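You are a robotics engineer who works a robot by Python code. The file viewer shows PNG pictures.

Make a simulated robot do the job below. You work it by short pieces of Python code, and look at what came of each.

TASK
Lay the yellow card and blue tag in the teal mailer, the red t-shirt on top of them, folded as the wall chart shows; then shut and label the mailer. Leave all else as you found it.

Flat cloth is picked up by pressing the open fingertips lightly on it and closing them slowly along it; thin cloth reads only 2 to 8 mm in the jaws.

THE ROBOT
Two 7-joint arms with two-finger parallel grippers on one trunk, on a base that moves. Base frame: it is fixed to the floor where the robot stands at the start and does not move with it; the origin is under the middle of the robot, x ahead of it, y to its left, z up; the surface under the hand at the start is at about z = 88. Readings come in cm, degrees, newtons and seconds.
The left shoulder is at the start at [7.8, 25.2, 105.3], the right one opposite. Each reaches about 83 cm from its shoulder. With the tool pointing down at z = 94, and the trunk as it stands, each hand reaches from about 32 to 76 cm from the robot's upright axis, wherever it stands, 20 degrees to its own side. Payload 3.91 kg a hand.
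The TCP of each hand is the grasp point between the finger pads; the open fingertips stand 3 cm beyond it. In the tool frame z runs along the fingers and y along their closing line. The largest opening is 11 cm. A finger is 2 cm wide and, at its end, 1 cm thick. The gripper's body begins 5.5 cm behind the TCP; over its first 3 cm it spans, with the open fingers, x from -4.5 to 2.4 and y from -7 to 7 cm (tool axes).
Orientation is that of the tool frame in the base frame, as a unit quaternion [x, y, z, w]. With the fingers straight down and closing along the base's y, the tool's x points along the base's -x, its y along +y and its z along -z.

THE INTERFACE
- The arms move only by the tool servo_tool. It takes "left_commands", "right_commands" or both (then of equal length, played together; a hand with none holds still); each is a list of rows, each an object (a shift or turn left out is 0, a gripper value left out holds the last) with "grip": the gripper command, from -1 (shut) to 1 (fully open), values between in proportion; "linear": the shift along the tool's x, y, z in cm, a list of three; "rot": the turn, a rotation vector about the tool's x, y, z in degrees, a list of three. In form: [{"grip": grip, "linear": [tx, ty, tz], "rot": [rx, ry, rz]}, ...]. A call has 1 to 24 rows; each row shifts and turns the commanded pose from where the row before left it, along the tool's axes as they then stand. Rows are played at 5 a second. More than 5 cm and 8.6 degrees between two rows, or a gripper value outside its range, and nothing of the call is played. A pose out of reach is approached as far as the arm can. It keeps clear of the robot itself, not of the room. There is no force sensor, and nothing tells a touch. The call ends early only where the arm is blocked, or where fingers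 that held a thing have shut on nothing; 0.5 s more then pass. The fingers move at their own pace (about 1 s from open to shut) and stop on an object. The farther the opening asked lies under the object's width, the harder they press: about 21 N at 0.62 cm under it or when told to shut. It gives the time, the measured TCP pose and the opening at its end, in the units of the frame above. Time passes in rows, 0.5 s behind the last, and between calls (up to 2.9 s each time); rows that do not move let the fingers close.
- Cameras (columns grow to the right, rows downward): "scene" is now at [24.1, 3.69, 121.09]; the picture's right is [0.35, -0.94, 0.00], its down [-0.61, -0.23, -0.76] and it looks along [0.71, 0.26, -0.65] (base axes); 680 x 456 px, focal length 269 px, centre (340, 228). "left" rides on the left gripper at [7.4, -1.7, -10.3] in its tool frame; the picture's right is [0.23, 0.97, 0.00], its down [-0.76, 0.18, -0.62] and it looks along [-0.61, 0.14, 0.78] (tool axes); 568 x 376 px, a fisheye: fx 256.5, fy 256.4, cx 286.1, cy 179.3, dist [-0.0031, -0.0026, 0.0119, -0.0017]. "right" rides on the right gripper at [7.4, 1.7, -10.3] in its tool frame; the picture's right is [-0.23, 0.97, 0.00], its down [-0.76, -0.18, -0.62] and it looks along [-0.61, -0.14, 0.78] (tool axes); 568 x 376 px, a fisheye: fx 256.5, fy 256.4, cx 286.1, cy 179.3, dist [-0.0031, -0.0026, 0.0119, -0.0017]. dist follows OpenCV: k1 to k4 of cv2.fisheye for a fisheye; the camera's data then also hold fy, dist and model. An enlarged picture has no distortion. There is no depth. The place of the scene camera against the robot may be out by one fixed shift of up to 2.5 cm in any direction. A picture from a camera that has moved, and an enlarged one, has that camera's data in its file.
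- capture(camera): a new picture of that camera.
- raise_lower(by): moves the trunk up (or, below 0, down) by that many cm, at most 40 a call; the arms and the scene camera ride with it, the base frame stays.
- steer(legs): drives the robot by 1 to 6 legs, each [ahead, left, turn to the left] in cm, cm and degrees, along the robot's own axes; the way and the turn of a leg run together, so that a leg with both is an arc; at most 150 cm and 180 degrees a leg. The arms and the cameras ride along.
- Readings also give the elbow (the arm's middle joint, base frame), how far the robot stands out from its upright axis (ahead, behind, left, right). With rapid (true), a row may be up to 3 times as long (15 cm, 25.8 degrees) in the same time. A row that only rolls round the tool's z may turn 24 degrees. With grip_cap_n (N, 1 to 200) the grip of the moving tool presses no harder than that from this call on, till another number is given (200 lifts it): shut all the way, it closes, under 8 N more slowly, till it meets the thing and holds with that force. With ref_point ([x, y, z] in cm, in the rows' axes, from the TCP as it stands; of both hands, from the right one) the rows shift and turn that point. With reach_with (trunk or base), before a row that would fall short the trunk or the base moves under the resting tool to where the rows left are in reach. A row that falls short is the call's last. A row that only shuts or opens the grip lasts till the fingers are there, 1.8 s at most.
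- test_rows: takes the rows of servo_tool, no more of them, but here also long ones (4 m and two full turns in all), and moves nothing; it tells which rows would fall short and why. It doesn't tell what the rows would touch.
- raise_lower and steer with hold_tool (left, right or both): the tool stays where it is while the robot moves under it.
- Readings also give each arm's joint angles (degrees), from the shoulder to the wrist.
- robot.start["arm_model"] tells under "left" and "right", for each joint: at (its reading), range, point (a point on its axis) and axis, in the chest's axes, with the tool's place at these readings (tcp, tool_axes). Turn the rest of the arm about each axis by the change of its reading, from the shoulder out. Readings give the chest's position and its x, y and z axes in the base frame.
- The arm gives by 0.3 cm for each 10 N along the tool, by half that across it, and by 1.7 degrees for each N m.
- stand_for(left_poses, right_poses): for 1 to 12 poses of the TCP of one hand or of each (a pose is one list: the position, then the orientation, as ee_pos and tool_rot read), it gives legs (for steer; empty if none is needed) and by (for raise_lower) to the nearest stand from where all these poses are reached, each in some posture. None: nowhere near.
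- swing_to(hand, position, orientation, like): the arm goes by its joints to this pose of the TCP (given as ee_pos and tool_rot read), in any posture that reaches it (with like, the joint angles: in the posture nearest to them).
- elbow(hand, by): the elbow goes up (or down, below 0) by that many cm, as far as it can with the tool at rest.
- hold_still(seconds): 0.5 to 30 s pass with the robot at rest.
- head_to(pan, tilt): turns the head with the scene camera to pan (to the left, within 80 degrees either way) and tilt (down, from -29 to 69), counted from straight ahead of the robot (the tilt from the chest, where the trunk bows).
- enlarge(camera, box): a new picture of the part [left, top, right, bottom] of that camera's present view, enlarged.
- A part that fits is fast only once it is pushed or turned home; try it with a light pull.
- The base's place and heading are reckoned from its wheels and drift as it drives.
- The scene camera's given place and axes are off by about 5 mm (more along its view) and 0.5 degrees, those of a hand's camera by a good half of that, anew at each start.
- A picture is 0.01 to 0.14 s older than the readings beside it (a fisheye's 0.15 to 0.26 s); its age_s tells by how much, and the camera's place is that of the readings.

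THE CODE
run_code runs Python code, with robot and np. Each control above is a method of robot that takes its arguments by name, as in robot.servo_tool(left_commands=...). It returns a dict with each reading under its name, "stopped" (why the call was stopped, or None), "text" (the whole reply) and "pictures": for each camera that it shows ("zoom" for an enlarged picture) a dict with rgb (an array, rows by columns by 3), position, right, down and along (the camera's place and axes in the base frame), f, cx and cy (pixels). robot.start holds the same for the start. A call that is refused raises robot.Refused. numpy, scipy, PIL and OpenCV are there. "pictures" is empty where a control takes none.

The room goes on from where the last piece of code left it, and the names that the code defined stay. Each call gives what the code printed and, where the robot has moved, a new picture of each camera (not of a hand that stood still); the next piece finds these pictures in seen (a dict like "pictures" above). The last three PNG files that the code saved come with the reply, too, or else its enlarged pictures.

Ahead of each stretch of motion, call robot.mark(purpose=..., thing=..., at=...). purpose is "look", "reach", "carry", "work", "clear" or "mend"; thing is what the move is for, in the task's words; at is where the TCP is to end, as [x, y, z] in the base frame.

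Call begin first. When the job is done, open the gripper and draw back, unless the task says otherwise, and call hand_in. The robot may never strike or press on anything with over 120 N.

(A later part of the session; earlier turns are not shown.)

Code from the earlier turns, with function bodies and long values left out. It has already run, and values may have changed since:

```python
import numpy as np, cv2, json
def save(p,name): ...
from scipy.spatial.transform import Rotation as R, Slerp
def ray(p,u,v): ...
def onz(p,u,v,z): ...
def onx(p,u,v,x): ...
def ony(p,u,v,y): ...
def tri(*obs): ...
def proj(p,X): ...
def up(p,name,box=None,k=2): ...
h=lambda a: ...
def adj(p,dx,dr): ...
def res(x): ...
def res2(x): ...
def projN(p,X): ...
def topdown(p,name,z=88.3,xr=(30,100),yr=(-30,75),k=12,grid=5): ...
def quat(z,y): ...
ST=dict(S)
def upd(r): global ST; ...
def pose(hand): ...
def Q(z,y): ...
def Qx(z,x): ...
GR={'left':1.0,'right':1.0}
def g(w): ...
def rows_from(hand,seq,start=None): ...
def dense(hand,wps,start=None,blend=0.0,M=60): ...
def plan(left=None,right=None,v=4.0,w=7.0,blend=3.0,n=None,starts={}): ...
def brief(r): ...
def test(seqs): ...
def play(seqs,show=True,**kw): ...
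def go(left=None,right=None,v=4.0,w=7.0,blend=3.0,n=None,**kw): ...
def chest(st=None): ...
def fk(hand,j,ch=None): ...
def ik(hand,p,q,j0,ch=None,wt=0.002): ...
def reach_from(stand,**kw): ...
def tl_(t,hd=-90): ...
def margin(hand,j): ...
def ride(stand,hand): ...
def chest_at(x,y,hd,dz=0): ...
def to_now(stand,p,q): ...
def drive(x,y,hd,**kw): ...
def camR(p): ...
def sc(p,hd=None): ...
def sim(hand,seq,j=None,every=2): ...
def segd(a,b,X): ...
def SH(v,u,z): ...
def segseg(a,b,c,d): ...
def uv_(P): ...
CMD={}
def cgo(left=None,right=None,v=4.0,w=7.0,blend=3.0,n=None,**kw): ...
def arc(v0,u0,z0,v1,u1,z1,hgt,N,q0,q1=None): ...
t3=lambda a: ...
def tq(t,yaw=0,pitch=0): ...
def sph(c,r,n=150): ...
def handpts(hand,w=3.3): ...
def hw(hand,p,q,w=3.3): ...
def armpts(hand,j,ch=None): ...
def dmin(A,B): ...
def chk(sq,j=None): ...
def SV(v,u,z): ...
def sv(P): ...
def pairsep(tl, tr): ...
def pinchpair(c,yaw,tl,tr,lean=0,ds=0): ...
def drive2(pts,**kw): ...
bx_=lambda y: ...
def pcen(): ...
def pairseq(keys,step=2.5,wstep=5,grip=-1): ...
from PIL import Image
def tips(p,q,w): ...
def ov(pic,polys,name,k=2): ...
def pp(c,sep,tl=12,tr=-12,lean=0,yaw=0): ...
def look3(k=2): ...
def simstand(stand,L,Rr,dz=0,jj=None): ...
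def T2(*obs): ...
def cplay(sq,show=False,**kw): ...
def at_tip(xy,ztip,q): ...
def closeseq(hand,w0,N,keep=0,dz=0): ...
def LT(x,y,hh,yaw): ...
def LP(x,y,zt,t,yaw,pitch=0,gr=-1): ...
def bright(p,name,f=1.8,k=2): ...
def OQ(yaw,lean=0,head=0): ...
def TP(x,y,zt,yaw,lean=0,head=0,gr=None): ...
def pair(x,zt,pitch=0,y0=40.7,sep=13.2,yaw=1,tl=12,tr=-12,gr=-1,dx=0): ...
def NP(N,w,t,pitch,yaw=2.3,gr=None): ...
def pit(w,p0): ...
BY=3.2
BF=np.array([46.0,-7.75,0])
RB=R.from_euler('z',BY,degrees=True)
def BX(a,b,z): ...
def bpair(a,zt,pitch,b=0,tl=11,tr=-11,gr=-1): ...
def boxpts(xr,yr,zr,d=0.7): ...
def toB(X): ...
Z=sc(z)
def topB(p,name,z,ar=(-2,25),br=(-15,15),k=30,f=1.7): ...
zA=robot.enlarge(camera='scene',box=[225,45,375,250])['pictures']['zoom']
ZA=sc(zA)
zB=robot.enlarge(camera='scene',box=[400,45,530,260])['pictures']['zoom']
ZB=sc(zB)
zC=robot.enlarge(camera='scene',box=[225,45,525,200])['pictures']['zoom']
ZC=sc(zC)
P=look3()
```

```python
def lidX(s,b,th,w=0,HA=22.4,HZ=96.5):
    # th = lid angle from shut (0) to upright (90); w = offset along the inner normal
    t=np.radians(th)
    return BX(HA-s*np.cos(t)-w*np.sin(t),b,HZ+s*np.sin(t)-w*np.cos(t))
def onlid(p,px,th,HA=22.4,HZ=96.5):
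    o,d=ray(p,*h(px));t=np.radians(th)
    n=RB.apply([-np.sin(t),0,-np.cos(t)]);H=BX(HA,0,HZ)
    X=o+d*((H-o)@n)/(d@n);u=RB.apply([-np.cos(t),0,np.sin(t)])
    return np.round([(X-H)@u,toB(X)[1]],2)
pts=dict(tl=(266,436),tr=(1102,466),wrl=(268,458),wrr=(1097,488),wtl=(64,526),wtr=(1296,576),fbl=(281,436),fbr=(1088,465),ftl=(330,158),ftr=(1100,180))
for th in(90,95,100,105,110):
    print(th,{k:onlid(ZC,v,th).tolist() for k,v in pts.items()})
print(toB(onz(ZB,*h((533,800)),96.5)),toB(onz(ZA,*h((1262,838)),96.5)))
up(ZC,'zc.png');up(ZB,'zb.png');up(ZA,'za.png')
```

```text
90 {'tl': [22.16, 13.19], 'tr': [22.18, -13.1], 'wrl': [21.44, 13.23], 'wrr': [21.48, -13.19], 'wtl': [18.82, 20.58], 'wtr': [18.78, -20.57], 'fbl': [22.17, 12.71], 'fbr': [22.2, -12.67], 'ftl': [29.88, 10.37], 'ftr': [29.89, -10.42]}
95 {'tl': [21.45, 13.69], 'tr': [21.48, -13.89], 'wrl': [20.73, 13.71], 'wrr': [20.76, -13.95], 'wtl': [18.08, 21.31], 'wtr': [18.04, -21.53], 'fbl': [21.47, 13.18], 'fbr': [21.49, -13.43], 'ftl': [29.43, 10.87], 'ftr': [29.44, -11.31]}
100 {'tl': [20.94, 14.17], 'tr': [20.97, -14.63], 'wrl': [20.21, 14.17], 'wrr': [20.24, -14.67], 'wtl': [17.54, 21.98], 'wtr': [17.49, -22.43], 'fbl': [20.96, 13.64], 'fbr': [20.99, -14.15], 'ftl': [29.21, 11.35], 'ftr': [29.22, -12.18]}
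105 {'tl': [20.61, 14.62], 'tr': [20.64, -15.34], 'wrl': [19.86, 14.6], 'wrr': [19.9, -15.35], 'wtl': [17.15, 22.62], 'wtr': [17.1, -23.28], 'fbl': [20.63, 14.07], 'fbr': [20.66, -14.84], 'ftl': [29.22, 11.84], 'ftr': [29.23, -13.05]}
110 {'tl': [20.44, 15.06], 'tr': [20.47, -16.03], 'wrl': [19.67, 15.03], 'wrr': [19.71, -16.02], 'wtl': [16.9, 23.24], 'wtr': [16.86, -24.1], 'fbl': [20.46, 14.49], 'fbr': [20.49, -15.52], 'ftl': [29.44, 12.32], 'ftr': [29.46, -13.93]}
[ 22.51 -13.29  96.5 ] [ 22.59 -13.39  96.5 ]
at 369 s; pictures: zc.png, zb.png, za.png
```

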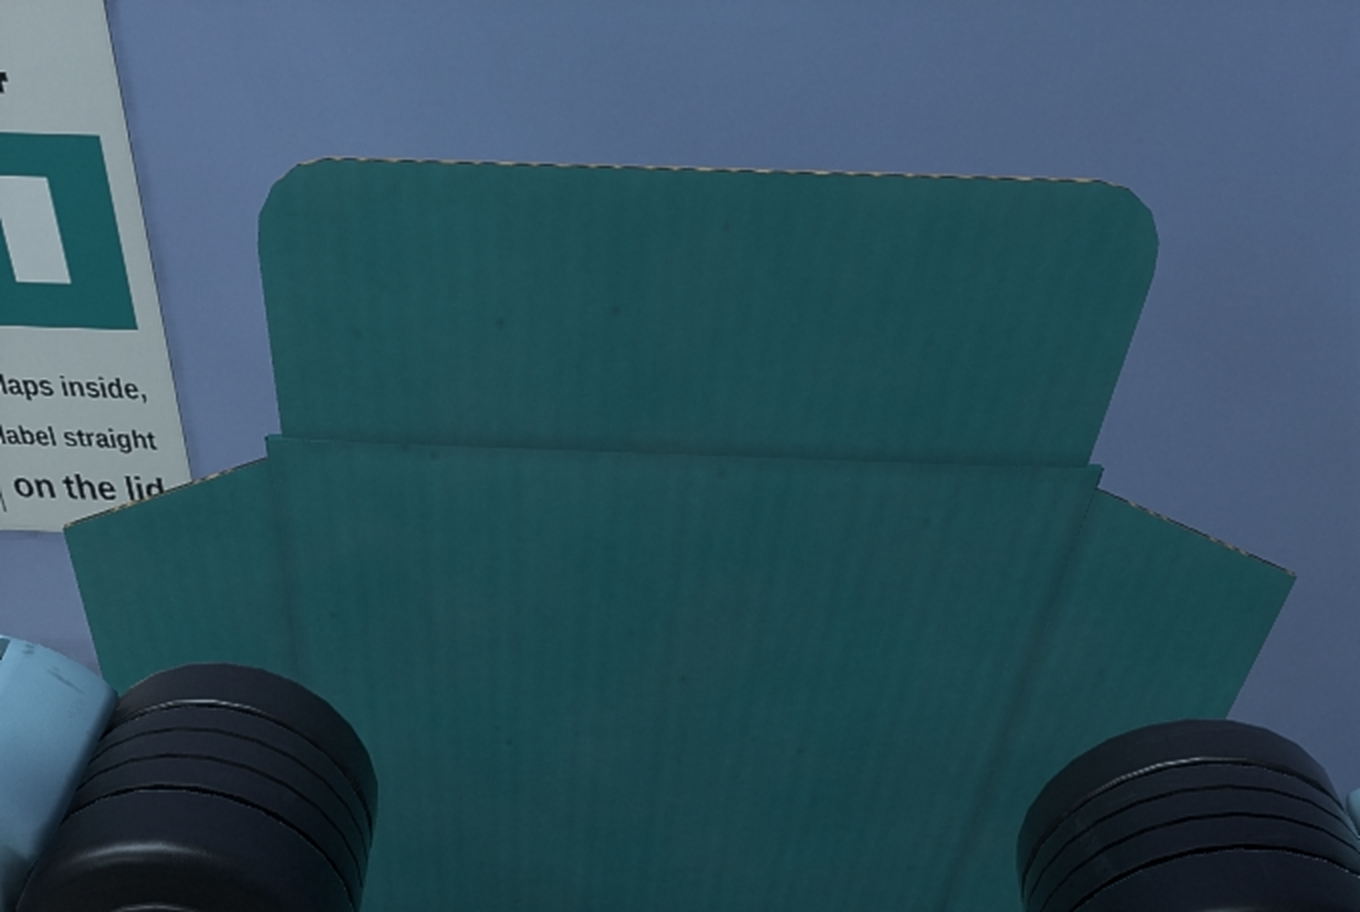

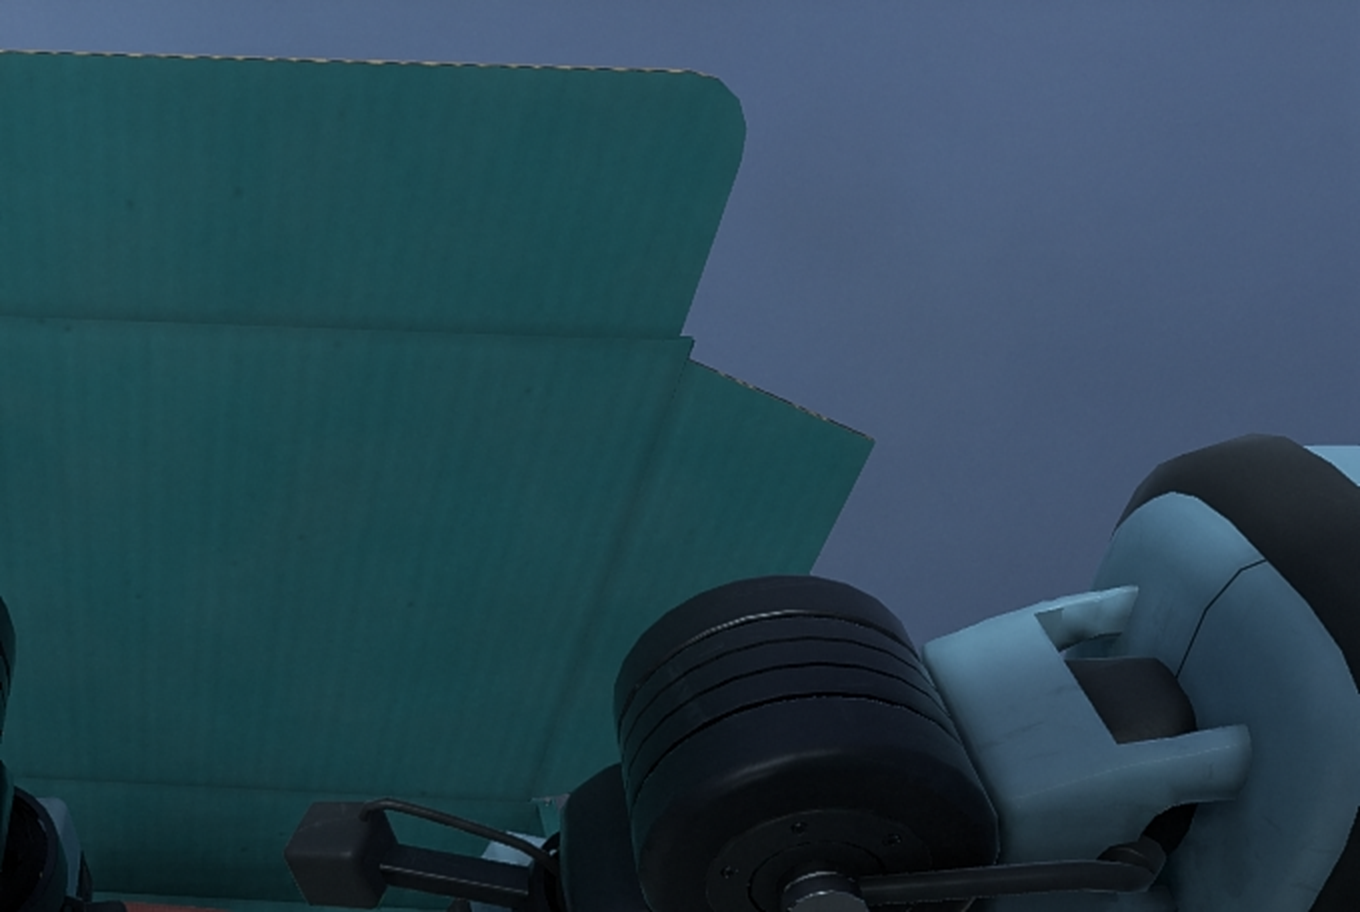

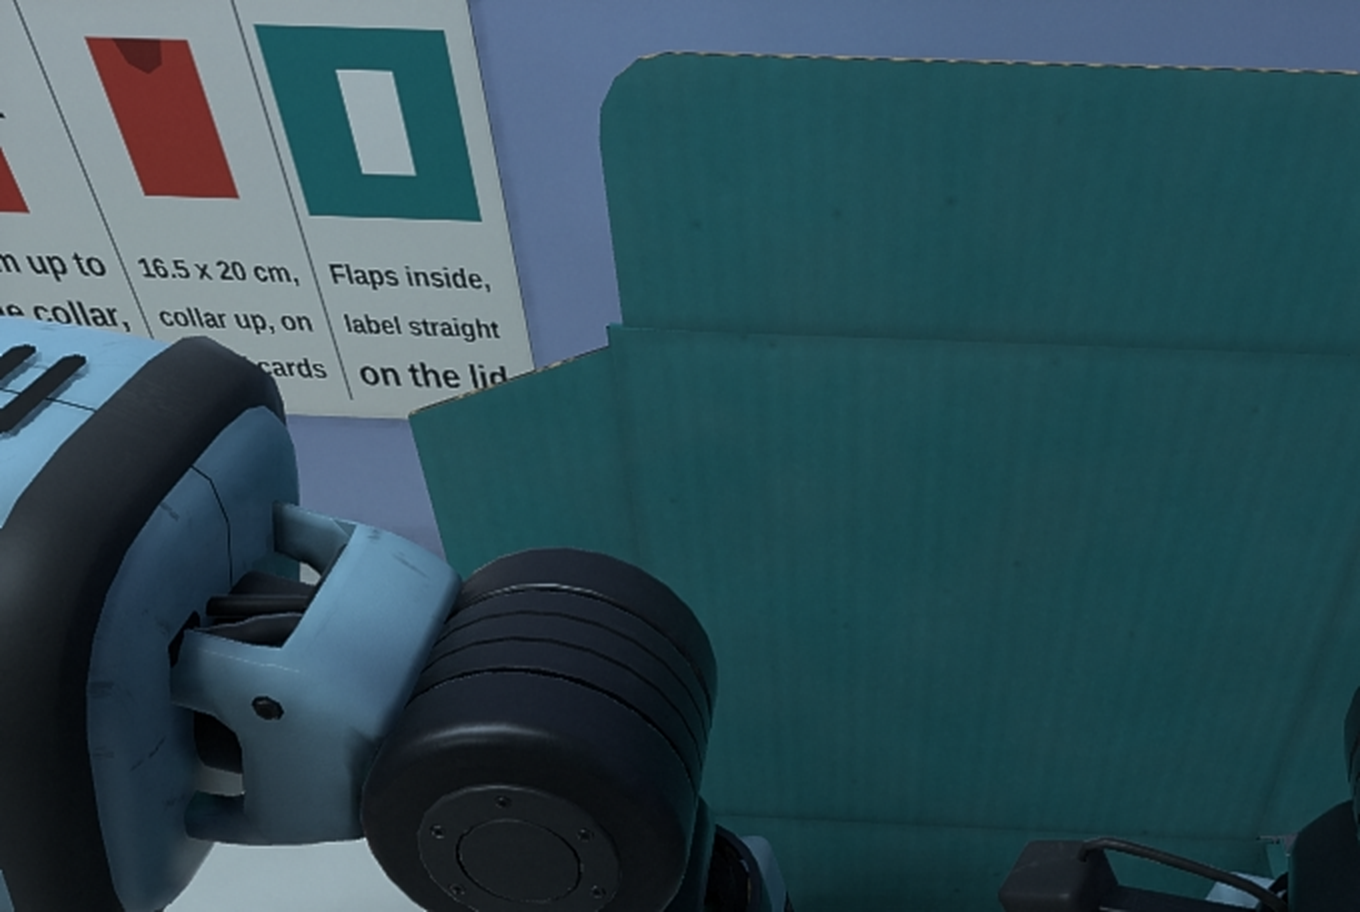

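```python
Zs=sc(robot.enlarge(camera='scene',box=[270,230,450,350])['pictures']['zoom'])
topB(Zs,'t1.png',90.3,f=1.6)
topB(P['left'],'t2.png',90.3,f=1.8)
topB(P['right'],'t3.png',90.3,f=1.5)
```

```text
at 369 s; pictures: t1.png, t2.png, t3.png
```

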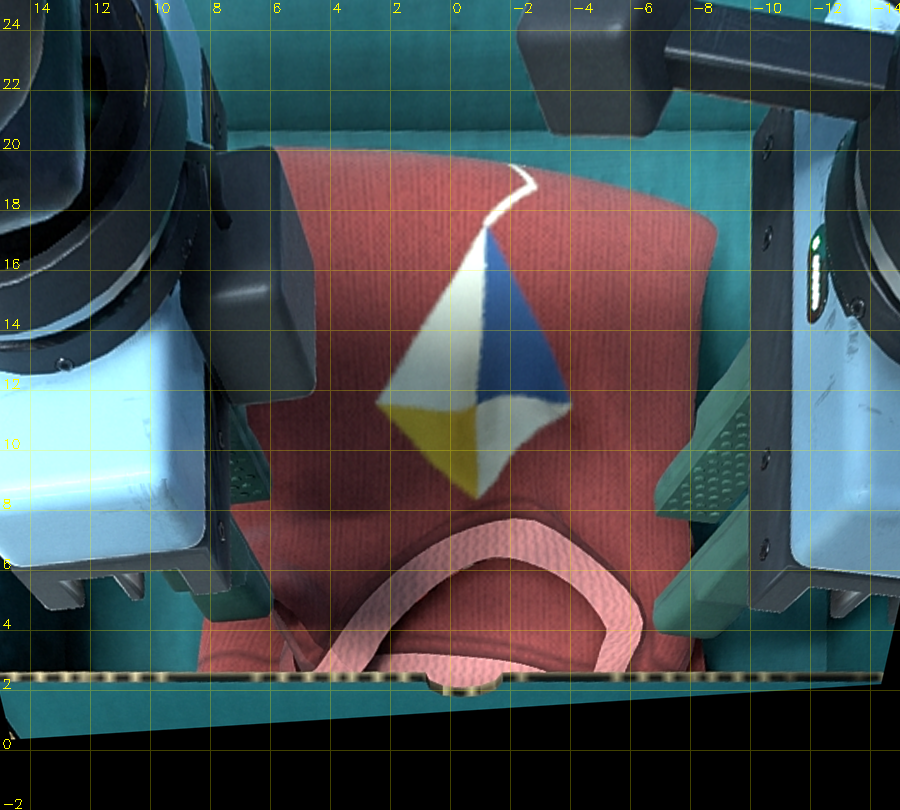

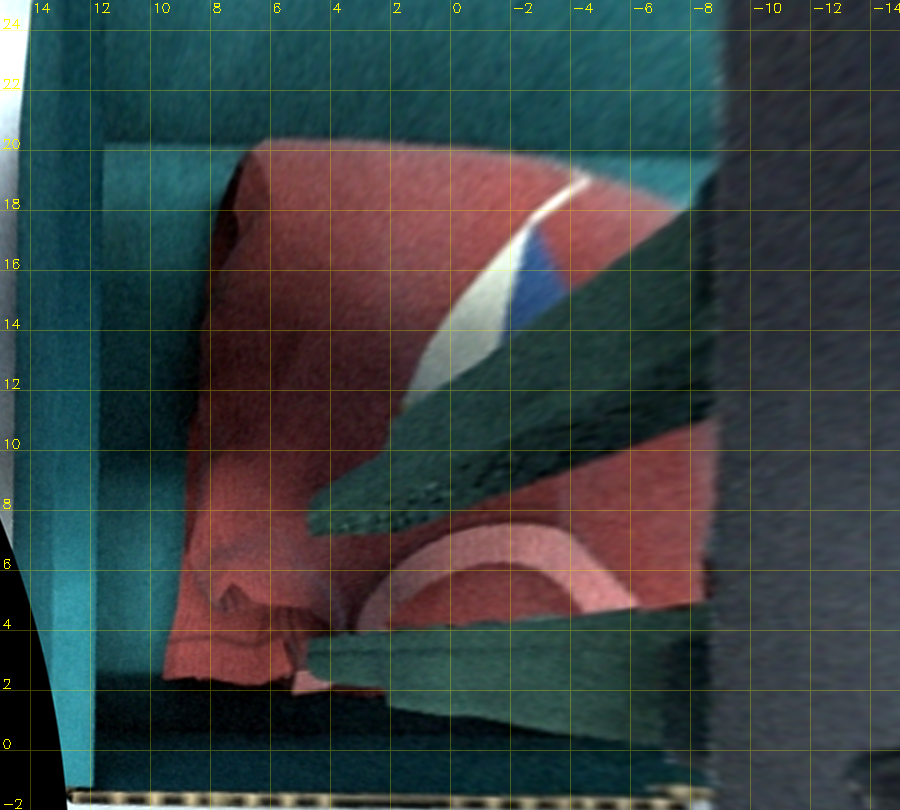

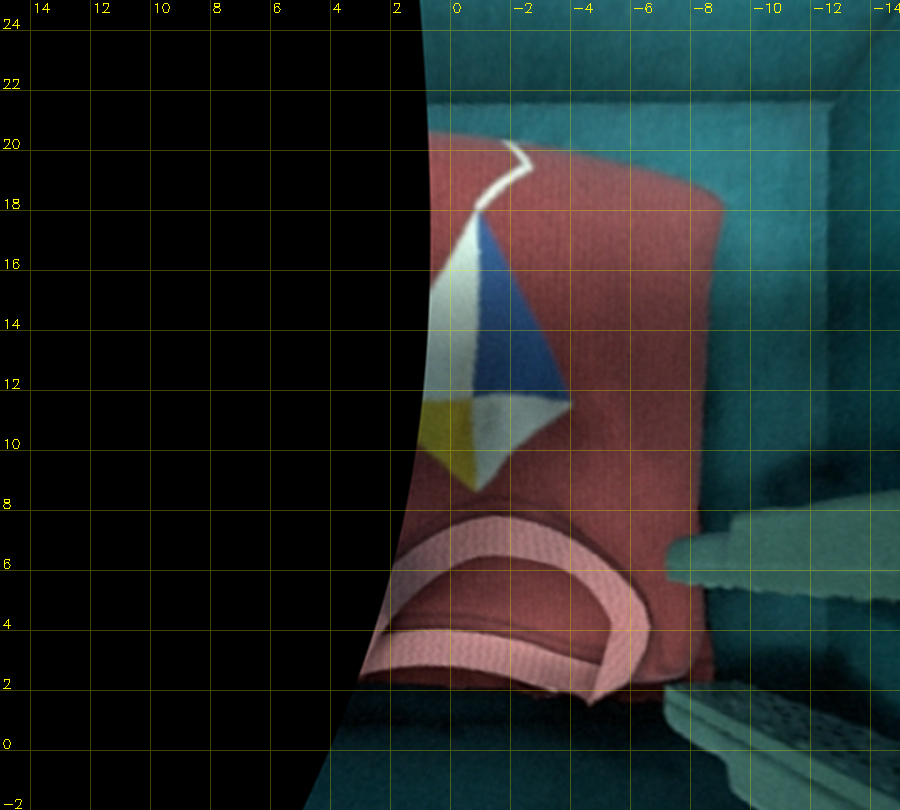

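```python
HA,HZ,LL,WB=22.4,96.5,22.15,13.05
def lidax(th):
    t=np.radians(th);return np.array([-np.cos(t),0,np.sin(t)]),np.array([-np.sin(t),0,-np.cos(t)])
def wingpose(sg,th,ph,s=14.0,w=6.6,lam=45,back=0,off=0,gr=None,dph=0):
    S,N=lidax(th);B=np.array([0,sg,0.]);f=np.radians(ph);l=np.radians(lam)
    W=B*np.cos(f)+N*np.sin(f);M=-B*np.sin(f)+N*np.cos(f)
    f2=np.radians(ph+dph);W2=B*np.cos(f2)+N*np.sin(f2)
    z=-(S*np.cos(l)+W2*np.sin(l));x=S*np.sin(l)-W2*np.cos(l);y=np.cross(z,x)
    p=np.array([HA,0,HZ])+WB*B+s*S+w*W-back*z+off*M
    return (BX(*p),RB*R.from_matrix(np.array([x,y,z]).T),gr)
def simarm(hand,poses,ch=None,j=None,show=True):
    j=np.array(ST[hand+'_joint angles']) if j is None else j
    for i,(p,q,*_) in enumerate(poses):
        j,e=ik(hand,np.array(p),q,j,ch,wt=0.01)
        if show and (show is True or i%show==0 or i==len(poses)-1):
            pts=fk(hand,j,ch)[2];print(hand[0],i,np.round(p).tolist(),'e',round(e,1),'j',j.round().tolist(),'elb',pts[3].round().tolist(),'wr',pts[5].round().tolist())
    return j
for hand,sg in(('left',1),('right',-1)):
    p0,q0=CMD[hand]
    wp=[(p0+[0,0,8],q0,None)]
    if hand=='left':wp+=[(BX(10,17,112),OQ(-85,25,150),None)]
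    wp+=[wingpose(sg,90,0,back=7),wingpose(sg,90,0),wingpose(sg,90,50),wingpose(sg,88,100),wingpose(sg,48,95)]
    sq=plan(**{hand:wp},v=5,w=20,blend=0.1,starts=dict(CMD))[hand]
    simarm(hand,sq,chest_at(0,-8,2.1,0),show=2)
Ls=[wingpose(1,90,0),wingpose(1,88,100),wingpose(1,48,95),wingpose(1,48,95,back=6)]
Rs=[wingpose(-1,90,0),wingpose(-1,88,100),wingpose(-1,48,95),wingpose(-1,48,95,back=6)]
f7=lambda L:[[*map(float,p),*map(float,q.as_quat())] for p,q,*_ in L]
print(robot.stand_for(left_poses=f7(Ls),right_poses=f7(Rs))['text'][:600])
```

```text
l 0 [50.0, -1.0, 100.0] e 0.0 j [120.0, 24.0, -105.0, 94.0, 103.0, -68.0, -23.0] elb [35.0, 29.0, 124.0] wr [50.0, 3.0, 118.0]
l 2 [51.0, 1.0, 106.0] e 0.0 j [126.0, 26.0, -102.0, 94.0, 104.0, -75.0, -38.0] elb [34.0, 30.0, 127.0] wr [50.0, 4.0, 125.0]
l 4 [53.0, 6.0, 109.0] e 0.0 j [128.0, 33.0, -101.0, 99.0, 96.0, -74.0, -75.0] elb [32.0, 34.0, 128.0] wr [49.0, 8.0, 127.0]
l 6 [55.0, 10.0, 112.0] e 0.0 j [129.0, 41.0, -99.0, 101.0, 93.0, -69.0, -117.0] elb [29.0, 38.0, 128.0] wr [48.0, 14.0, 129.0]
l 8 [60.0, 13.0, 114.0] e 0.5 j [107.0, 43.0, -69.0, 86.0, 95.0, -74.0, -172.0] elb [29.0, 39.0, 119.0] wr [54.0, 22.0, 129.0]
l 10 [65.0, 17.0, 115.0] e 12.2 j [140.0, 46.0, -122.0, 98.0, 90.0, -28.0, -172.0] elb [26.0, 40.0, 131.0] wr [50.0, 22.0, 125.0]
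l 12 [67.0, 13.0, 111.0] e 0.0 j [126.0, 14.0, -146.0, 28.0, 9.0, 82.0, -93.0] elb [36.0, 25.0, 126.0] wr [67.0, 27.0, 124.0]
l 14 [64.0, 11.0, 110.0] e 0.0 j [148.0, 28.0, -147.0, 84.0, -9.0, 26.0, -53.0] elb [29.0, 32.0, 136.0] wr [55.0, 21.0, 124.0]
l 16 [62.0, 8.0, 110.0] e 0.1 j [150.0, 24.0, -138.0, 102.0, -110.0, 33.0, 79.0] elb [29.0, 30.0, 138.0] wr [48.0, 10.0, 124.0]
l 18 [58.0, 5.0, 108.0] e 0.0 j [145.0, 13.0, -136.0, 111.0, -134.0, 64.0, 127.0] elb [32.0, 24.0, 137.0] wr [42.0, 2.0, 117.0]
l 20 [53.0, 5.0, 103.0] e 0.3 j [133.0, 3.0, -147.0, 119.0, -164.0, 98.0, 154.0] elb [36.0, 19.0, 130.0] wr [35.0, 3.0, 104.0]
r 0 [51.0, -15.0, 100.0] e 0.0 j [118.0, 29.0, -102.0, 95.0, -79.0, 71.0, -28.0] elb [37.0, -45.0, 123.0] wr [51.0, -19.0, 119.0]
r 2 [54.0, -18.0, 107.0] e 0.0 j [122.0, 32.0, -97.0, 89.0, -71.0, 76.0, -36.0] elb [35.0, -47.0, 125.0] wr [54.0, -23.0, 125.0]
r 4 [61.0, -23.0, 111.0] e 0.0 j [118.0, 35.0, -90.0, 69.0, -62.0, 80.0, -57.0] elb [35.0, -48.0, 124.0] wr [61.0, -32.0, 127.0]
r 6 [67.0, -29.0, 114.0] e 0.1 j [117.0, 23.0, -84.0, 27.0, -54.0, 95.0, -81.0] elb [38.0, -42.0, 124.0] wr [68.0, -42.0, 129.0]
r 8 [69.0, -26.0, 111.0] e 0.5 j [114.0, 13.0, -82.0, 11.0, -53.0, 95.0, -89.0] elb [39.0, -37.0, 122.0] wr [69.0, -40.0, 124.0]
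r 10 [66.0, -25.0, 110.0] e 7.6 j [115.0, 7.0, -85.0, 2.0, -55.0, 92.0, -63.0] elb [39.0, -33.0, 123.0] wr [69.0, -37.0, 126.0]
r 12 [63.0, -21.0, 110.0] e 13.2 j [120.0, -6.0, -100.0, 2.0, -70.0, 86.0, -10.0] elb [38.0, -26.0, 125.0] wr [68.0, -23.0, 130.0]
r 14 [60.0, -19.0, 108.0] e 17.0 j [114.0, -23.0, -112.0, 2.0, -103.0, 87.0, 48.0] elb [35.0, -16.0, 121.0] wr [63.0, -5.0, 124.0]
r 16 [55.0, -20.0, 103.0] e 1.6 j [134.0, 7.0, -147.0, 120.0, -164.0, 96.0, 152.0] elb [37.0, -34.0, 131.0] wr [36.0, -18.0, 105.0]
legs: None
by: None
at 369 s; pictures: scene
```

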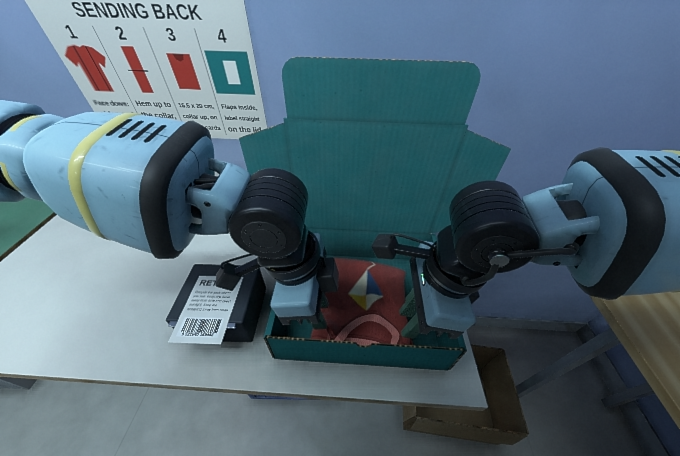

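```python
print(robot.start['chest position'],robot.start['chest axes'],robot.start['trunk travel left (down, up)'],robot.start['robot x, y, heading'])
def flipq(P): return (P[0],P[1]*R.from_euler('z',180,degrees=True),P[2])
def bb(hand,poses,ch=None,start=None):
    """black-box test of pose list for a chest pose ch (emulated)"""
    c0,A0=chest();c1,A1=ch or (c0,A0);Rr=R.from_matrix(A0@A1.T)
    out={}
    for k,ps in zip(hand,poses):
        seq=[(Rr.apply(np.array(p)-c1)+c0,Rr*q,None) for p,q,*_ in ps]
        out[k+'_commands']=rows_from(k,seq)
    t=robot.test_rows(**out)['text'].split('\nat ')[0]
    return t
def wingseq(sg,lam,s,w,th1,flip=False,ph=100):
    L=[wingpose(sg,90,0,s,w,lam,back=6),wingpose(sg,90,0,s,w,lam)]+[wingpose(sg,90,f,s,w,lam) for f in(25,50,75)]+[wingpose(sg,t,ph,s,w,lam) for t in np.linspace(87,th1,4)]+[wingpose(sg,th1,ph,s,w,lam,back=6)]
    return [flipq(x) for x in L] if flip else L
p0,q0=CMD['right']
for dx in(0,-4,-8):
  for lam,s in((45,14),(20,16.5)):
    ch=chest_at(10.98+dx,-7.52,2.1)
    print(dx,lam,bb(['right'],[[(p0+[dx,0,9],q0)]+wingseq(-1,lam,s,6.6,50)],ch)[:420])
```

```text
[6.17, -0.0, 106.37] [[0.8405, 0.0, -0.5417], [0.0, 1.0, 0.0], [0.5417, 0.0, 0.8405]] [-31.5, 19.9] [-0.25, 0.07, -0.2]
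0 45 right hand would fall short: row 11 (row 11: joint 3, 6 at its end (1 is at the shoulder); short by 5.1 cm and 0.0 degrees; the last pose is in reach with the trunk moved by 5.0 cm; with reach_with the robot looks for a place from which the rows are in reach)
0 20 right hand would fall short: row 10, 11 (row 10: joint 4 at its end (1 is at the shoulder); short by 0.7 cm and 2.0 degrees; no clear posture reaches the last pose from here; it does with the base -10.0 cm ahead and 0.0 to the left; it does with the tool turned by [-12.0, -18.0, -20.0] degrees about the base axes; with reach_with the robot looks for a place from which the rows are in reach)
-4 45 every row is in reach
-4 20 right hand would fall short: row 11 (row 11: joint 4 at its end (1 is at the shoulder); short by 2.4 cm and 0.0 degrees; the last pose is in reach with the trunk moved by 5.0 cm; with reach_with the robot looks for a place from which the rows are in reach)
-8 45 every row is in reach
-8 20 every row is in reach
at 369 s; pictures: scene
```

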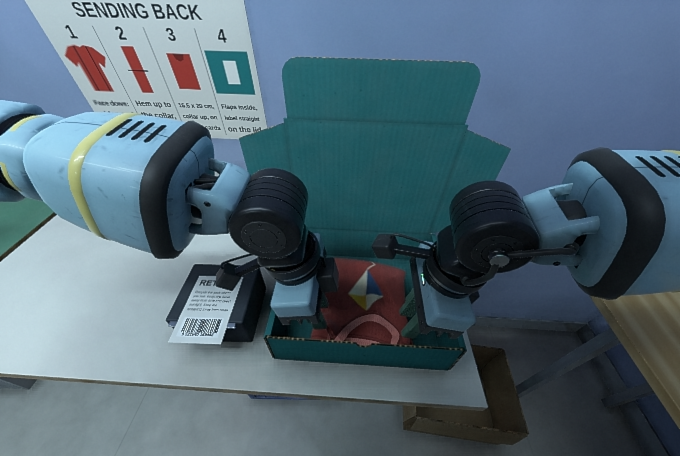

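```python
ZL=sc(robot.enlarge(camera='scene',box=[140,255,290,355])['pictures']['zoom']);up(ZL,'zl.png')
```

```text
at 369 s; pictures: zl.png
```

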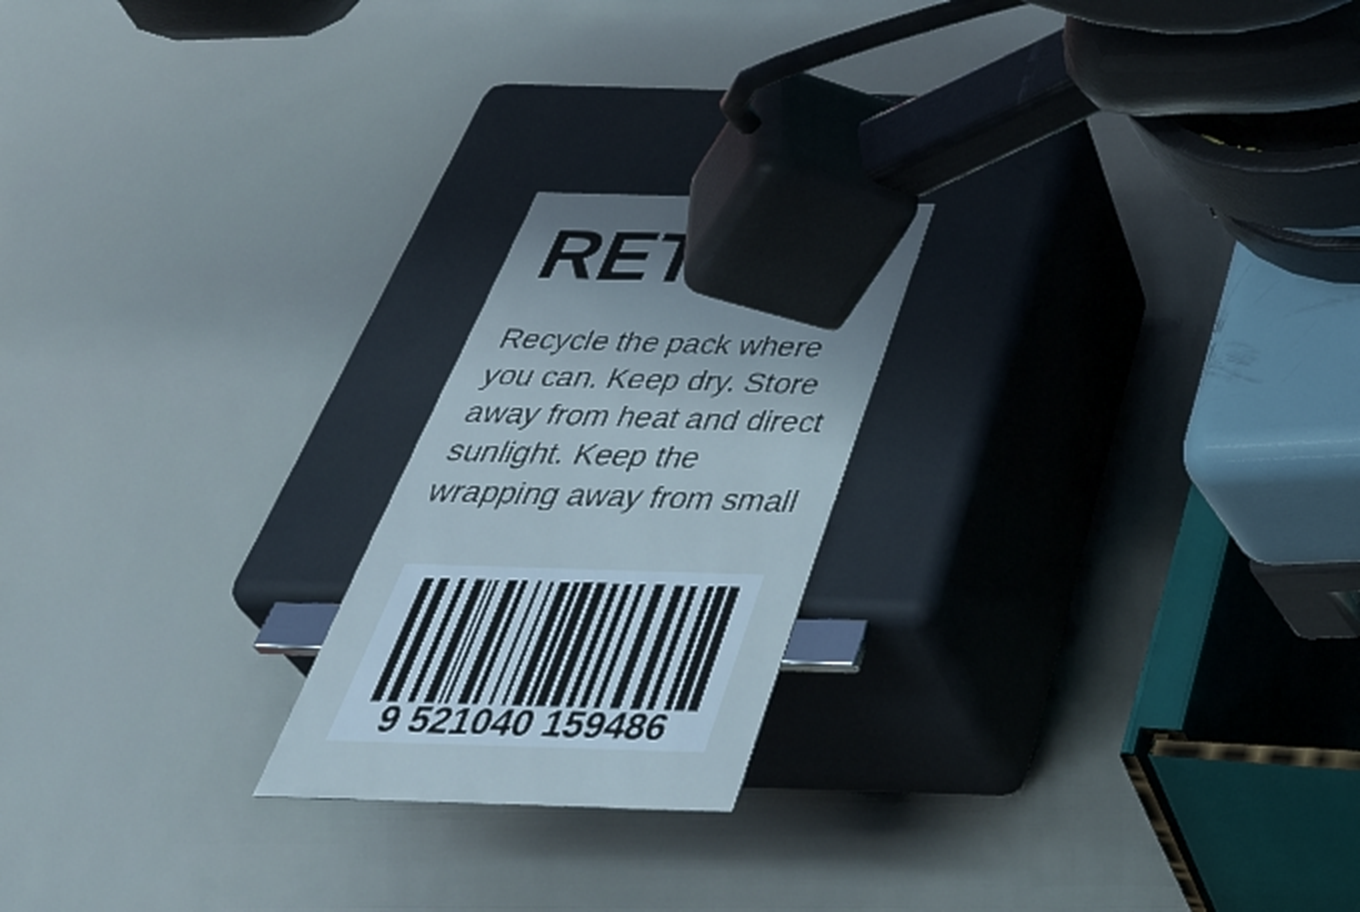

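```python
LP=dict(FL=(253,796),FR=(734,811),BR=(936,204),BL=(538,192),barL=(255,653),barR=(858,672))
for z in(95.3,95.7,96.1):
    C={k:onz(ZL,*h(v),z) for k,v in LP.items()}
    print(z,{k:toB(v)[:2].tolist() for k,v in C.items()},np.linalg.norm(C['FL']-C['FR']).round(2),np.linalg.norm(C['FL']-C['BL']).round(2))
def crease(th): return np.array([HA-LL*np.cos(np.radians(th)),HZ+LL*np.sin(np.radians(th))])
def sweep(th,ph,p,W,b=4.0,d=5.0,gap=0.0):
    """lower fingertip on the flap's outer face at d from the crease; tool pitched p, opening W"""
    ps=np.radians(th-ph);u=np.array([-np.cos(ps),np.sin(ps)]);N=np.array([np.sin(ps),np.cos(ps)])
    pr=np.radians(p);zt=np.array([np.sin(pr),-np.cos(pr)]);yt=np.array([np.cos(pr),np.sin(pr)])
    mid=crease(th)+d*u+N*(0.15+gap+0.5*abs(N@yt))      # middle of the lower fingertip's end
    T=mid+yt*(W/2+0.5)-3*zt
    up_=mid+yt*(W+0.5);t=np.radians(th);S=np.array([-np.cos(t),np.sin(t)]);No=np.array([np.sin(t),np.cos(t)])
    info=((up_-crease(th))@-S,(up_-crease(th))@No-0.15)
    return (BX(T[0],b,T[1]),tq(0,BY,p),g(W)),np.round(info,2)
for th,ph,p,W,d in((50,0,20,8,5.5),(50,25,20,8,5.5),(50,50,20,8,5.5),(50,80,20,8,5.3),(50,108,22,8,5),(50,108,22,6,5),(35,108,30,5.5,4.6),(16,108,40,5,4.3)):
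    x,i=sweep(th,ph,p,W,d=d);print(th,ph,toB(x[0]),i)
pl,ql=CMD['left'];pr_,qr=CMD['right']
for dx in(-5,-7,-9):
    ch=chest_at(10.98+dx,-7.52,2.1)
    Lw=[(pl+[dx,0,9],ql)]+wingseq(1,20,16.5,6.6,50,flip=True)
    Rw=[(pr_+[dx,0,9],qr)]+wingseq(-1,45,14,6.6,50)[:-1];Rw.append(Rw[-1])
    Ls=[(BX(-2,14,122),tq(0,45,35))]+[sweep(50,f,20,8,d=5.5)[0] for f in(0,40,80,108)]
    Rs=[Rw[-1]]*5
    Ls+=[Ls[-1],sweep(16,108,40,5,d=4.3)[0],(BX(-2,4,97),tq(0,BY,45))];Rs+=[wingpose(-1,50,100,back=6),(BX(2,-22,106),wingpose(-1,70,100)[1]),(BX(2,-22,106),wingpose(-1,70,100)[1])]
    Ls+=[(BX(-8,15,100),tq(0,BY,75)),(BX(-3,24.5,95.7),tq(0,BY,88))];Rs+=[Rs[-1]]*2
    print(dx,bb(['left','right'],[Lw+Ls,Rw+Rs],ch)[:700])
```

```text
95.3 {'FL': [-1.33, 28.31], 'FR': [-1.07, 20.59], 'BR': [10.55, 21.03], 'BL': [10.3, 28.77], 'barL': [0.97, 29.48], 'barR': [1.3, 19.4]} 7.72 11.64
95.7 {'FL': [-1.48, 28.05], 'FR': [-1.22, 20.41], 'BR': [10.28, 20.85], 'BL': [10.04, 28.51], 'barL': [0.8, 29.21], 'barR': [1.12, 19.23]} 7.64 11.52
96.1 {'FL': [-1.62, 27.79], 'FR': [-1.37, 20.23], 'BR': [10.01, 20.66], 'BL': [9.77, 28.25], 'barL': [0.63, 28.94], 'barR': [0.95, 19.06]} 7.56 11.4
50 0 [  8.3    4.   122.44] [-2.59  8.46]
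50 25 [  6.59   4.   120.61] [-2.29  5.97]
50 50 [  5.86   4.   118.15] [-0.87  3.83]
50 80 [  6.66   4.   115.38] [1.75 2.66]
50 108 [  8.18   4.   113.93] [3.75 3.04]
50 108 [  7.26   4.   113.56] [3.13 1.14]
35 108 [  3.76   4.   109.17] [3.49 0.76]
16 108 [  1.08   4.   102.52] [3.89 0.15]
-5 left hand would fall short: row 20, 21 (row 20: joint 4 at its end (1 is at the shoulder); short by 6.9 cm and 16.0 degrees; another posture of the arm reaches the last pose; with reach_with the robot looks for a place from which the rows are in reach)
right hand would fall short: row 18, 19, 20, 21 (row 18: joint 3, 4 at its end (1 is at the shoulder); short by 8.2 cm and 14.0 degrees; the last pose is in reach with the trunk moved by 5.0 cm; with reach_with the robot looks for a place from which the rows are in reach)
-7 left hand would fall short: row 20, 21 (row 20: joint 4 at its end (1 is at the shoulder); short by 5.5 cm and 13.0 degrees; another posture of the arm reaches the last pose; with reach_with the robot looks for a place from which the rows are in reach)
right hand would fall short: row 18, 19, 20, 21 (row 18: joint 3, 4, 5 at its end (1 is at the shoulder); short by 5.8 cm and 11.0 degrees; the last pose is in reach with the trunk moved by 5.0 cm; with reach_with the robot looks for a place from which the rows are in reach)
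-9 left hand would fall short: row 20, 21 (row 20: joint 4 at its end (1 is at the shoulder); short by 4.0 cm and 10.0 degrees; another posture of the arm reaches the last pose; with reach_with the robot looks for a place from which the rows are in reach)
right hand would fall short: row 2 (row 2: the arm is stretched; short by 0.3 cm and 0.0 degrees; another posture of the arm reaches the last pose; with reach_with the robot looks for a place from which the rows are in reach)
at 369 s; pictures: scene
```

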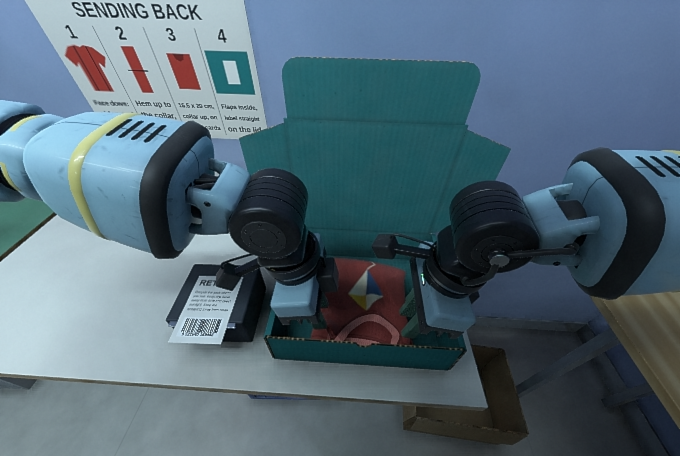

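```python
for dx in(-7,-8):
  ch=chest_at(10.98+dx,-7.52,2.1)
  Lw=[(pl,ql),(pl+[1,1,8],ql),flipq(wingpose(1,90,0,16.5,6.6,20,back=7))]+wingseq(1,20,16.5,6.6,50,flip=True)[1:]
  Rw=[(pr_,qr),(pr_+[1,-1,8],qr)]+wingseq(-1,45,14,6.6,50)[:-1];Rw.append(Rw[-1])
  Ls=[(BX(-2,14,122),tq(0,45,35))]+[sweep(50,f,20,8,d=5.5)[0] for f in(0,50,108)]
  Rs=[Rw[-1]]*4
  qh=wingpose(-1,50,100)[1]
  for ret in((BX(3,-22,104),qh),(BX(5,-24,105),R.from_euler('z',20,degrees=True)*qh),(BX(6,-22,108),R.from_euler('z',30,degrees=True)*wingpose(-1,65,100)[1])):
    L2=Ls+[Ls[-1],sweep(16,108,40,5,d=4.3)[0],(BX(-1,4,97),tq(0,BY,40))];R2=Rs+[wingpose(-1,50,100,back=5.5),ret,ret]
    print(dx,len(Lw+L2),bb(['left','right'],[Lw+L2,Rw+R2],ch)[:500])
```

```text
-7 19 right hand would fall short: row 18, 19 (row 18: joint 3, 5 at its end (1 is at the shoulder); short by 8.6 cm and 1.0 degrees; another posture of the arm reaches the last pose; with reach_with the robot looks for a place from which the rows are in reach)
-7 19 right hand would fall short: row 18, 19 (row 18: joint 3, 5 at its end (1 is at the shoulder); short by 12.0 cm and 18.0 degrees; another posture of the arm reaches the last pose; with reach_with the robot looks for a place from which the rows are in reach)
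-7 19 right hand would fall short: row 18, 19 (row 18: joint 3, 5 at its end (1 is at the shoulder); short by 11.0 cm and 30.0 degrees; another posture of the arm reaches the last pose; with reach_with the robot looks for a place from which the rows are in reach)
-8 19 right hand would fall short: row 18, 19 (row 18: joint 3, 5 at its end (1 is at the shoulder); short by 9.1 cm and 0.0 degrees; another posture of the arm reaches the last pose; with reach_with the robot looks for a place from which the rows are in reach)
-8 19 right hand would fall short: row 18, 19 (row 18: joint 3, 5 at its end (1 is at the shoulder); short by 12.1 cm and 18.0 degrees; another posture of the arm reaches the last pose; with reach_with the robot looks for a place from which the rows are in reach)
-8 19 right hand would fall short: row 18, 19 (row 18: joint 3, 5 at its end (1 is at the shoulder); short by 11.1 cm and 31.0 degrees; another posture of the arm reaches the last pose; with reach_with the robot looks for a place from which the rows are in reach)
at 369 s; pictures: scene
```

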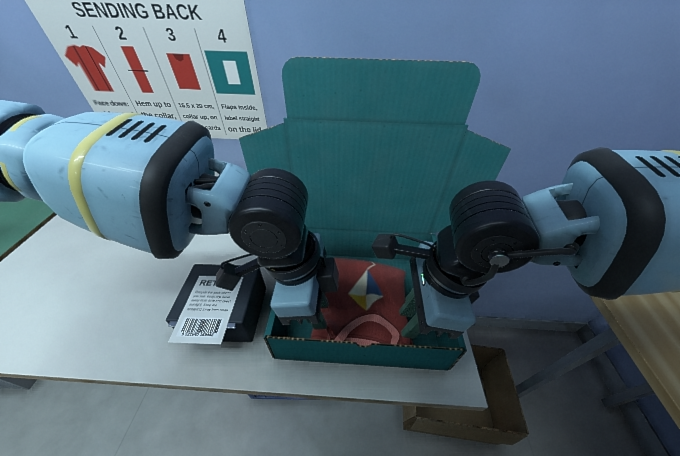

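```python
for dx,dy in((-7,0),(-7,-4),(-7,-8),(-8.5,-4),(-8.5,-8)):
  ch=chest_at(10.98+dx,-7.52+dy,2.1)
  o=[]
  for ret in((BX(3,-17.5,103),qh),(BX(3,-21,103),qh),(BX(3,-19,106),R.from_euler('z',-15,degrees=True)*qh),(BX(3,-19,107),wingpose(-1,65,100)[1])):
    L2=Ls+[Ls[-1],sweep(16,108,40,5,d=4.3)[0],(BX(-1,4,97),tq(0,BY,40))];R2=Rs+[wingpose(-1,50,100,back=5.5),ret,ret]
    o.append(bb(['left','right'],[Lw+L2,Rw+R2],ch).replace('hand would fall short','').replace('(1 is at the shoulder)','')[:95])
  print(dx,dy,*o,sep='\n   ')
ch=chest_at(10.98-7,-7.52-4,2.1)
sq=plan(right=[(x[0],x[1],None) for x in Rw[1:]+[wingpose(-1,50,100,back=5.5),(BX(3,-19,103),qh)]],v=1.5,w=3,blend=0.1,starts=dict(CMD))['right']
simarm('right',sq,ch,show=6)
```

```text
-7
   0
   right : row 18, 19 (row 18: joint 3, 5 at its end ; short by 4.4 cm and 0.0 degrees; another po
   right : row 18, 19 (row 18: joint 3, 5 at its end ; short by 7.8 cm and 0.0 degrees; another po
   every row is in reach
   right : row 18, 19 (row 18: joint 3, 4 at its end ; short by 2.3 cm and 4.0 degrees; the last p
-7
   -4
   right : row 18, 19 (row 18: joint 3, 5 at its end ; short by 0.7 cm and 0.0 degrees; another po
   right : row 18, 19 (row 18: joint 3, 5 at its end ; short by 4.1 cm and 0.0 degrees; another po
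   every row is in reach
   every row is in reach
-7
   -8
   left : row 12, 13 (row 12: joint 4 at its end ; short by 1.7 cm and 0.0 degrees; another postur
   left : row 12, 13 (row 12: joint 4 at its end ; short by 1.7 cm and 0.0 degrees; another postur
   left : row 12, 13 (row 12: joint 4 at its end ; short by 1.7 cm and 0.0 degrees; another postur
   left : row 12, 13 (row 12: joint 4 at its end ; short by 1.7 cm and 0.0 degrees; another postur
-8.5
   -4
   right : row 18, 19 (row 18: joint 3, 5 at its end ; short by 1.0 cm and 0.0 degrees; another po
   right : row 18, 19 (row 18: joint 3, 5 at its end ; short by 4.5 cm and 0.0 degrees; another po
   every row is in reach
   every row is in reach
-8.5
   -8
   every row is in reach
   right : row 18, 19 (row 18: joint 3, 5 at its end ; short by 0.7 cm and 0.0 degrees; another po
   every row is in reach
   every row is in reach
r 0 [51.0, -15.0, 98.0] e 0.0 j [118.0, 26.0, -104.0, 101.0, -82.0, 68.0, -18.0] elb [41.0, -47.0, 123.0] wr [51.0, -19.0, 117.0]
r 6 [53.0, -17.0, 106.0] e 0.0 j [123.0, 29.0, -98.0, 98.0, -74.0, 74.0, -24.0] elb [40.0, -49.0, 126.0] wr [53.0, -21.0, 125.0]
r 12 [60.0, -22.0, 109.0] e 0.0 j [119.0, 36.0, -92.0, 85.0, -65.0, 75.0, -43.0] elb [39.0, -53.0, 124.0] wr [60.0, -30.0, 127.0]
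r 18 [66.0, -27.0, 113.0] e 0.0 j [116.0, 35.0, -85.0, 63.0, -56.0, 81.0, -62.0] elb [39.0, -52.0, 123.0] wr [67.0, -39.0, 128.0]
r 24 [70.0, -28.0, 112.0] e 0.0 j [113.0, 29.0, -82.0, 47.0, -52.0, 84.0, -72.0] elb [41.0, -49.0, 121.0] wr [70.0, -41.0, 125.0]
r 30 [68.0, -26.0, 110.0] e 0.0 j [112.0, 38.0, -85.0, 69.0, -57.0, 66.0, -52.0] elb [38.0, -54.0, 121.0] wr [66.0, -39.0, 124.0]
r 36 [66.0, -25.0, 110.0] e 0.0 j [117.0, 45.0, -92.0, 88.0, -70.0, 50.0, -22.0] elb [36.0, -57.0, 122.0] wr [60.0, -37.0, 124.0]
r 42 [64.0, -24.0, 110.0] e 0.0 j [123.0, 46.0, -100.0, 101.0, -94.0, 44.0, 18.0] elb [35.0, -57.0, 125.0] wr [55.0, -33.0, 124.0]
r 48 [63.0, -22.0, 110.0] e 0.0 j [125.0, 41.0, -101.0, 108.0, -115.0, 54.0, 54.0] elb [37.0, -55.0, 126.0] wr [51.0, -28.0, 124.0]
r 54 [62.0, -20.0, 110.0] e 0.0 j [125.0, 33.0, -101.0, 110.0, -125.0, 69.0, 79.0] elb [39.0, -51.0, 127.0] wr [49.0, -22.0, 124.0]
r 60 [61.0, -19.0, 110.0] e 0.0 j [124.0, 25.0, -103.0, 110.0, -131.0, 84.0, 99.0] elb [41.0, -47.0, 127.0] wr [47.0, -17.0, 122.0]
r 66 [58.0, -19.0, 107.0] e 0.0 j [120.0, 25.0, -111.0, 122.0, -157.0, 94.0, 117.0] elb [41.0, -47.0, 124.0] wr [40.0, -18.0, 114.0]
r 72 [54.0, -19.0, 103.0] e 0.0 j [128.0, 7.0, -138.0, 124.0, -164.0, 106.0, 149.0] elb [42.0, -37.0, 128.0] wr [36.0, -18.0, 105.0]
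r 78 [50.0, -23.0, 103.0] e 0.0 j [131.0, 7.0, -143.0, 136.0, -164.0, 113.0, 156.0] elb [42.0, -38.0, 129.0] wr [31.0, -22.0, 105.0]
r 81 [50.0, -27.0, 103.0] e 0.9 j [133.0, 10.0, -147.0, 138.0, -164.0, 112.0, 159.0] elb [41.0, -40.0, 130.0] wr [31.0, -24.0, 105.0]
at 369 s; pictures: scene
```

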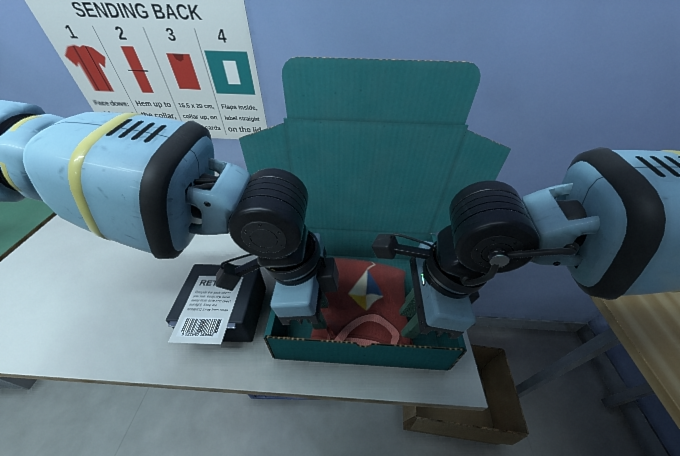

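```python
robot.mark(purpose='reach',thing='side flaps of the teal mailer',at=[float(x) for x in wingpose(-1,90,0)[0]])
r=drive2([(3.0,-11.5,2.1)],hold_tool='both')
ZD=sc(robot.enlarge(camera='scene',box=[200,40,520,254])['pictures']['zoom']);up(ZD,'zd.png')
ZE=sc(robot.enlarge(camera='scene',box=[220,230,460,390])['pictures']['zoom']);up(ZE,'ze.png')
```

```text
t 371.7 stopped None
  left [50.32, -0.56, 97.12] [0.686, 0.721, -0.067, 0.069] w 2.38 elb [36.19, 29.41, 123.81] j [119.5, 30.7, -109.3, 102.6, 99.3, -64.0, -20.7]
  right [51.18, -15.18, 97.51] [0.686, 0.721, 0.068, -0.07] w 2.4 elb [40.29, -47.0, 122.71] j [116.5, 25.1, -104.7, 98.6, -81.9, 66.8, -19.8]
  base [3.12, -11.49, 2.3] chest [5.93, -11.39, 120.45]
at 372 s; pictures: scene, zd.png, ze.png
```

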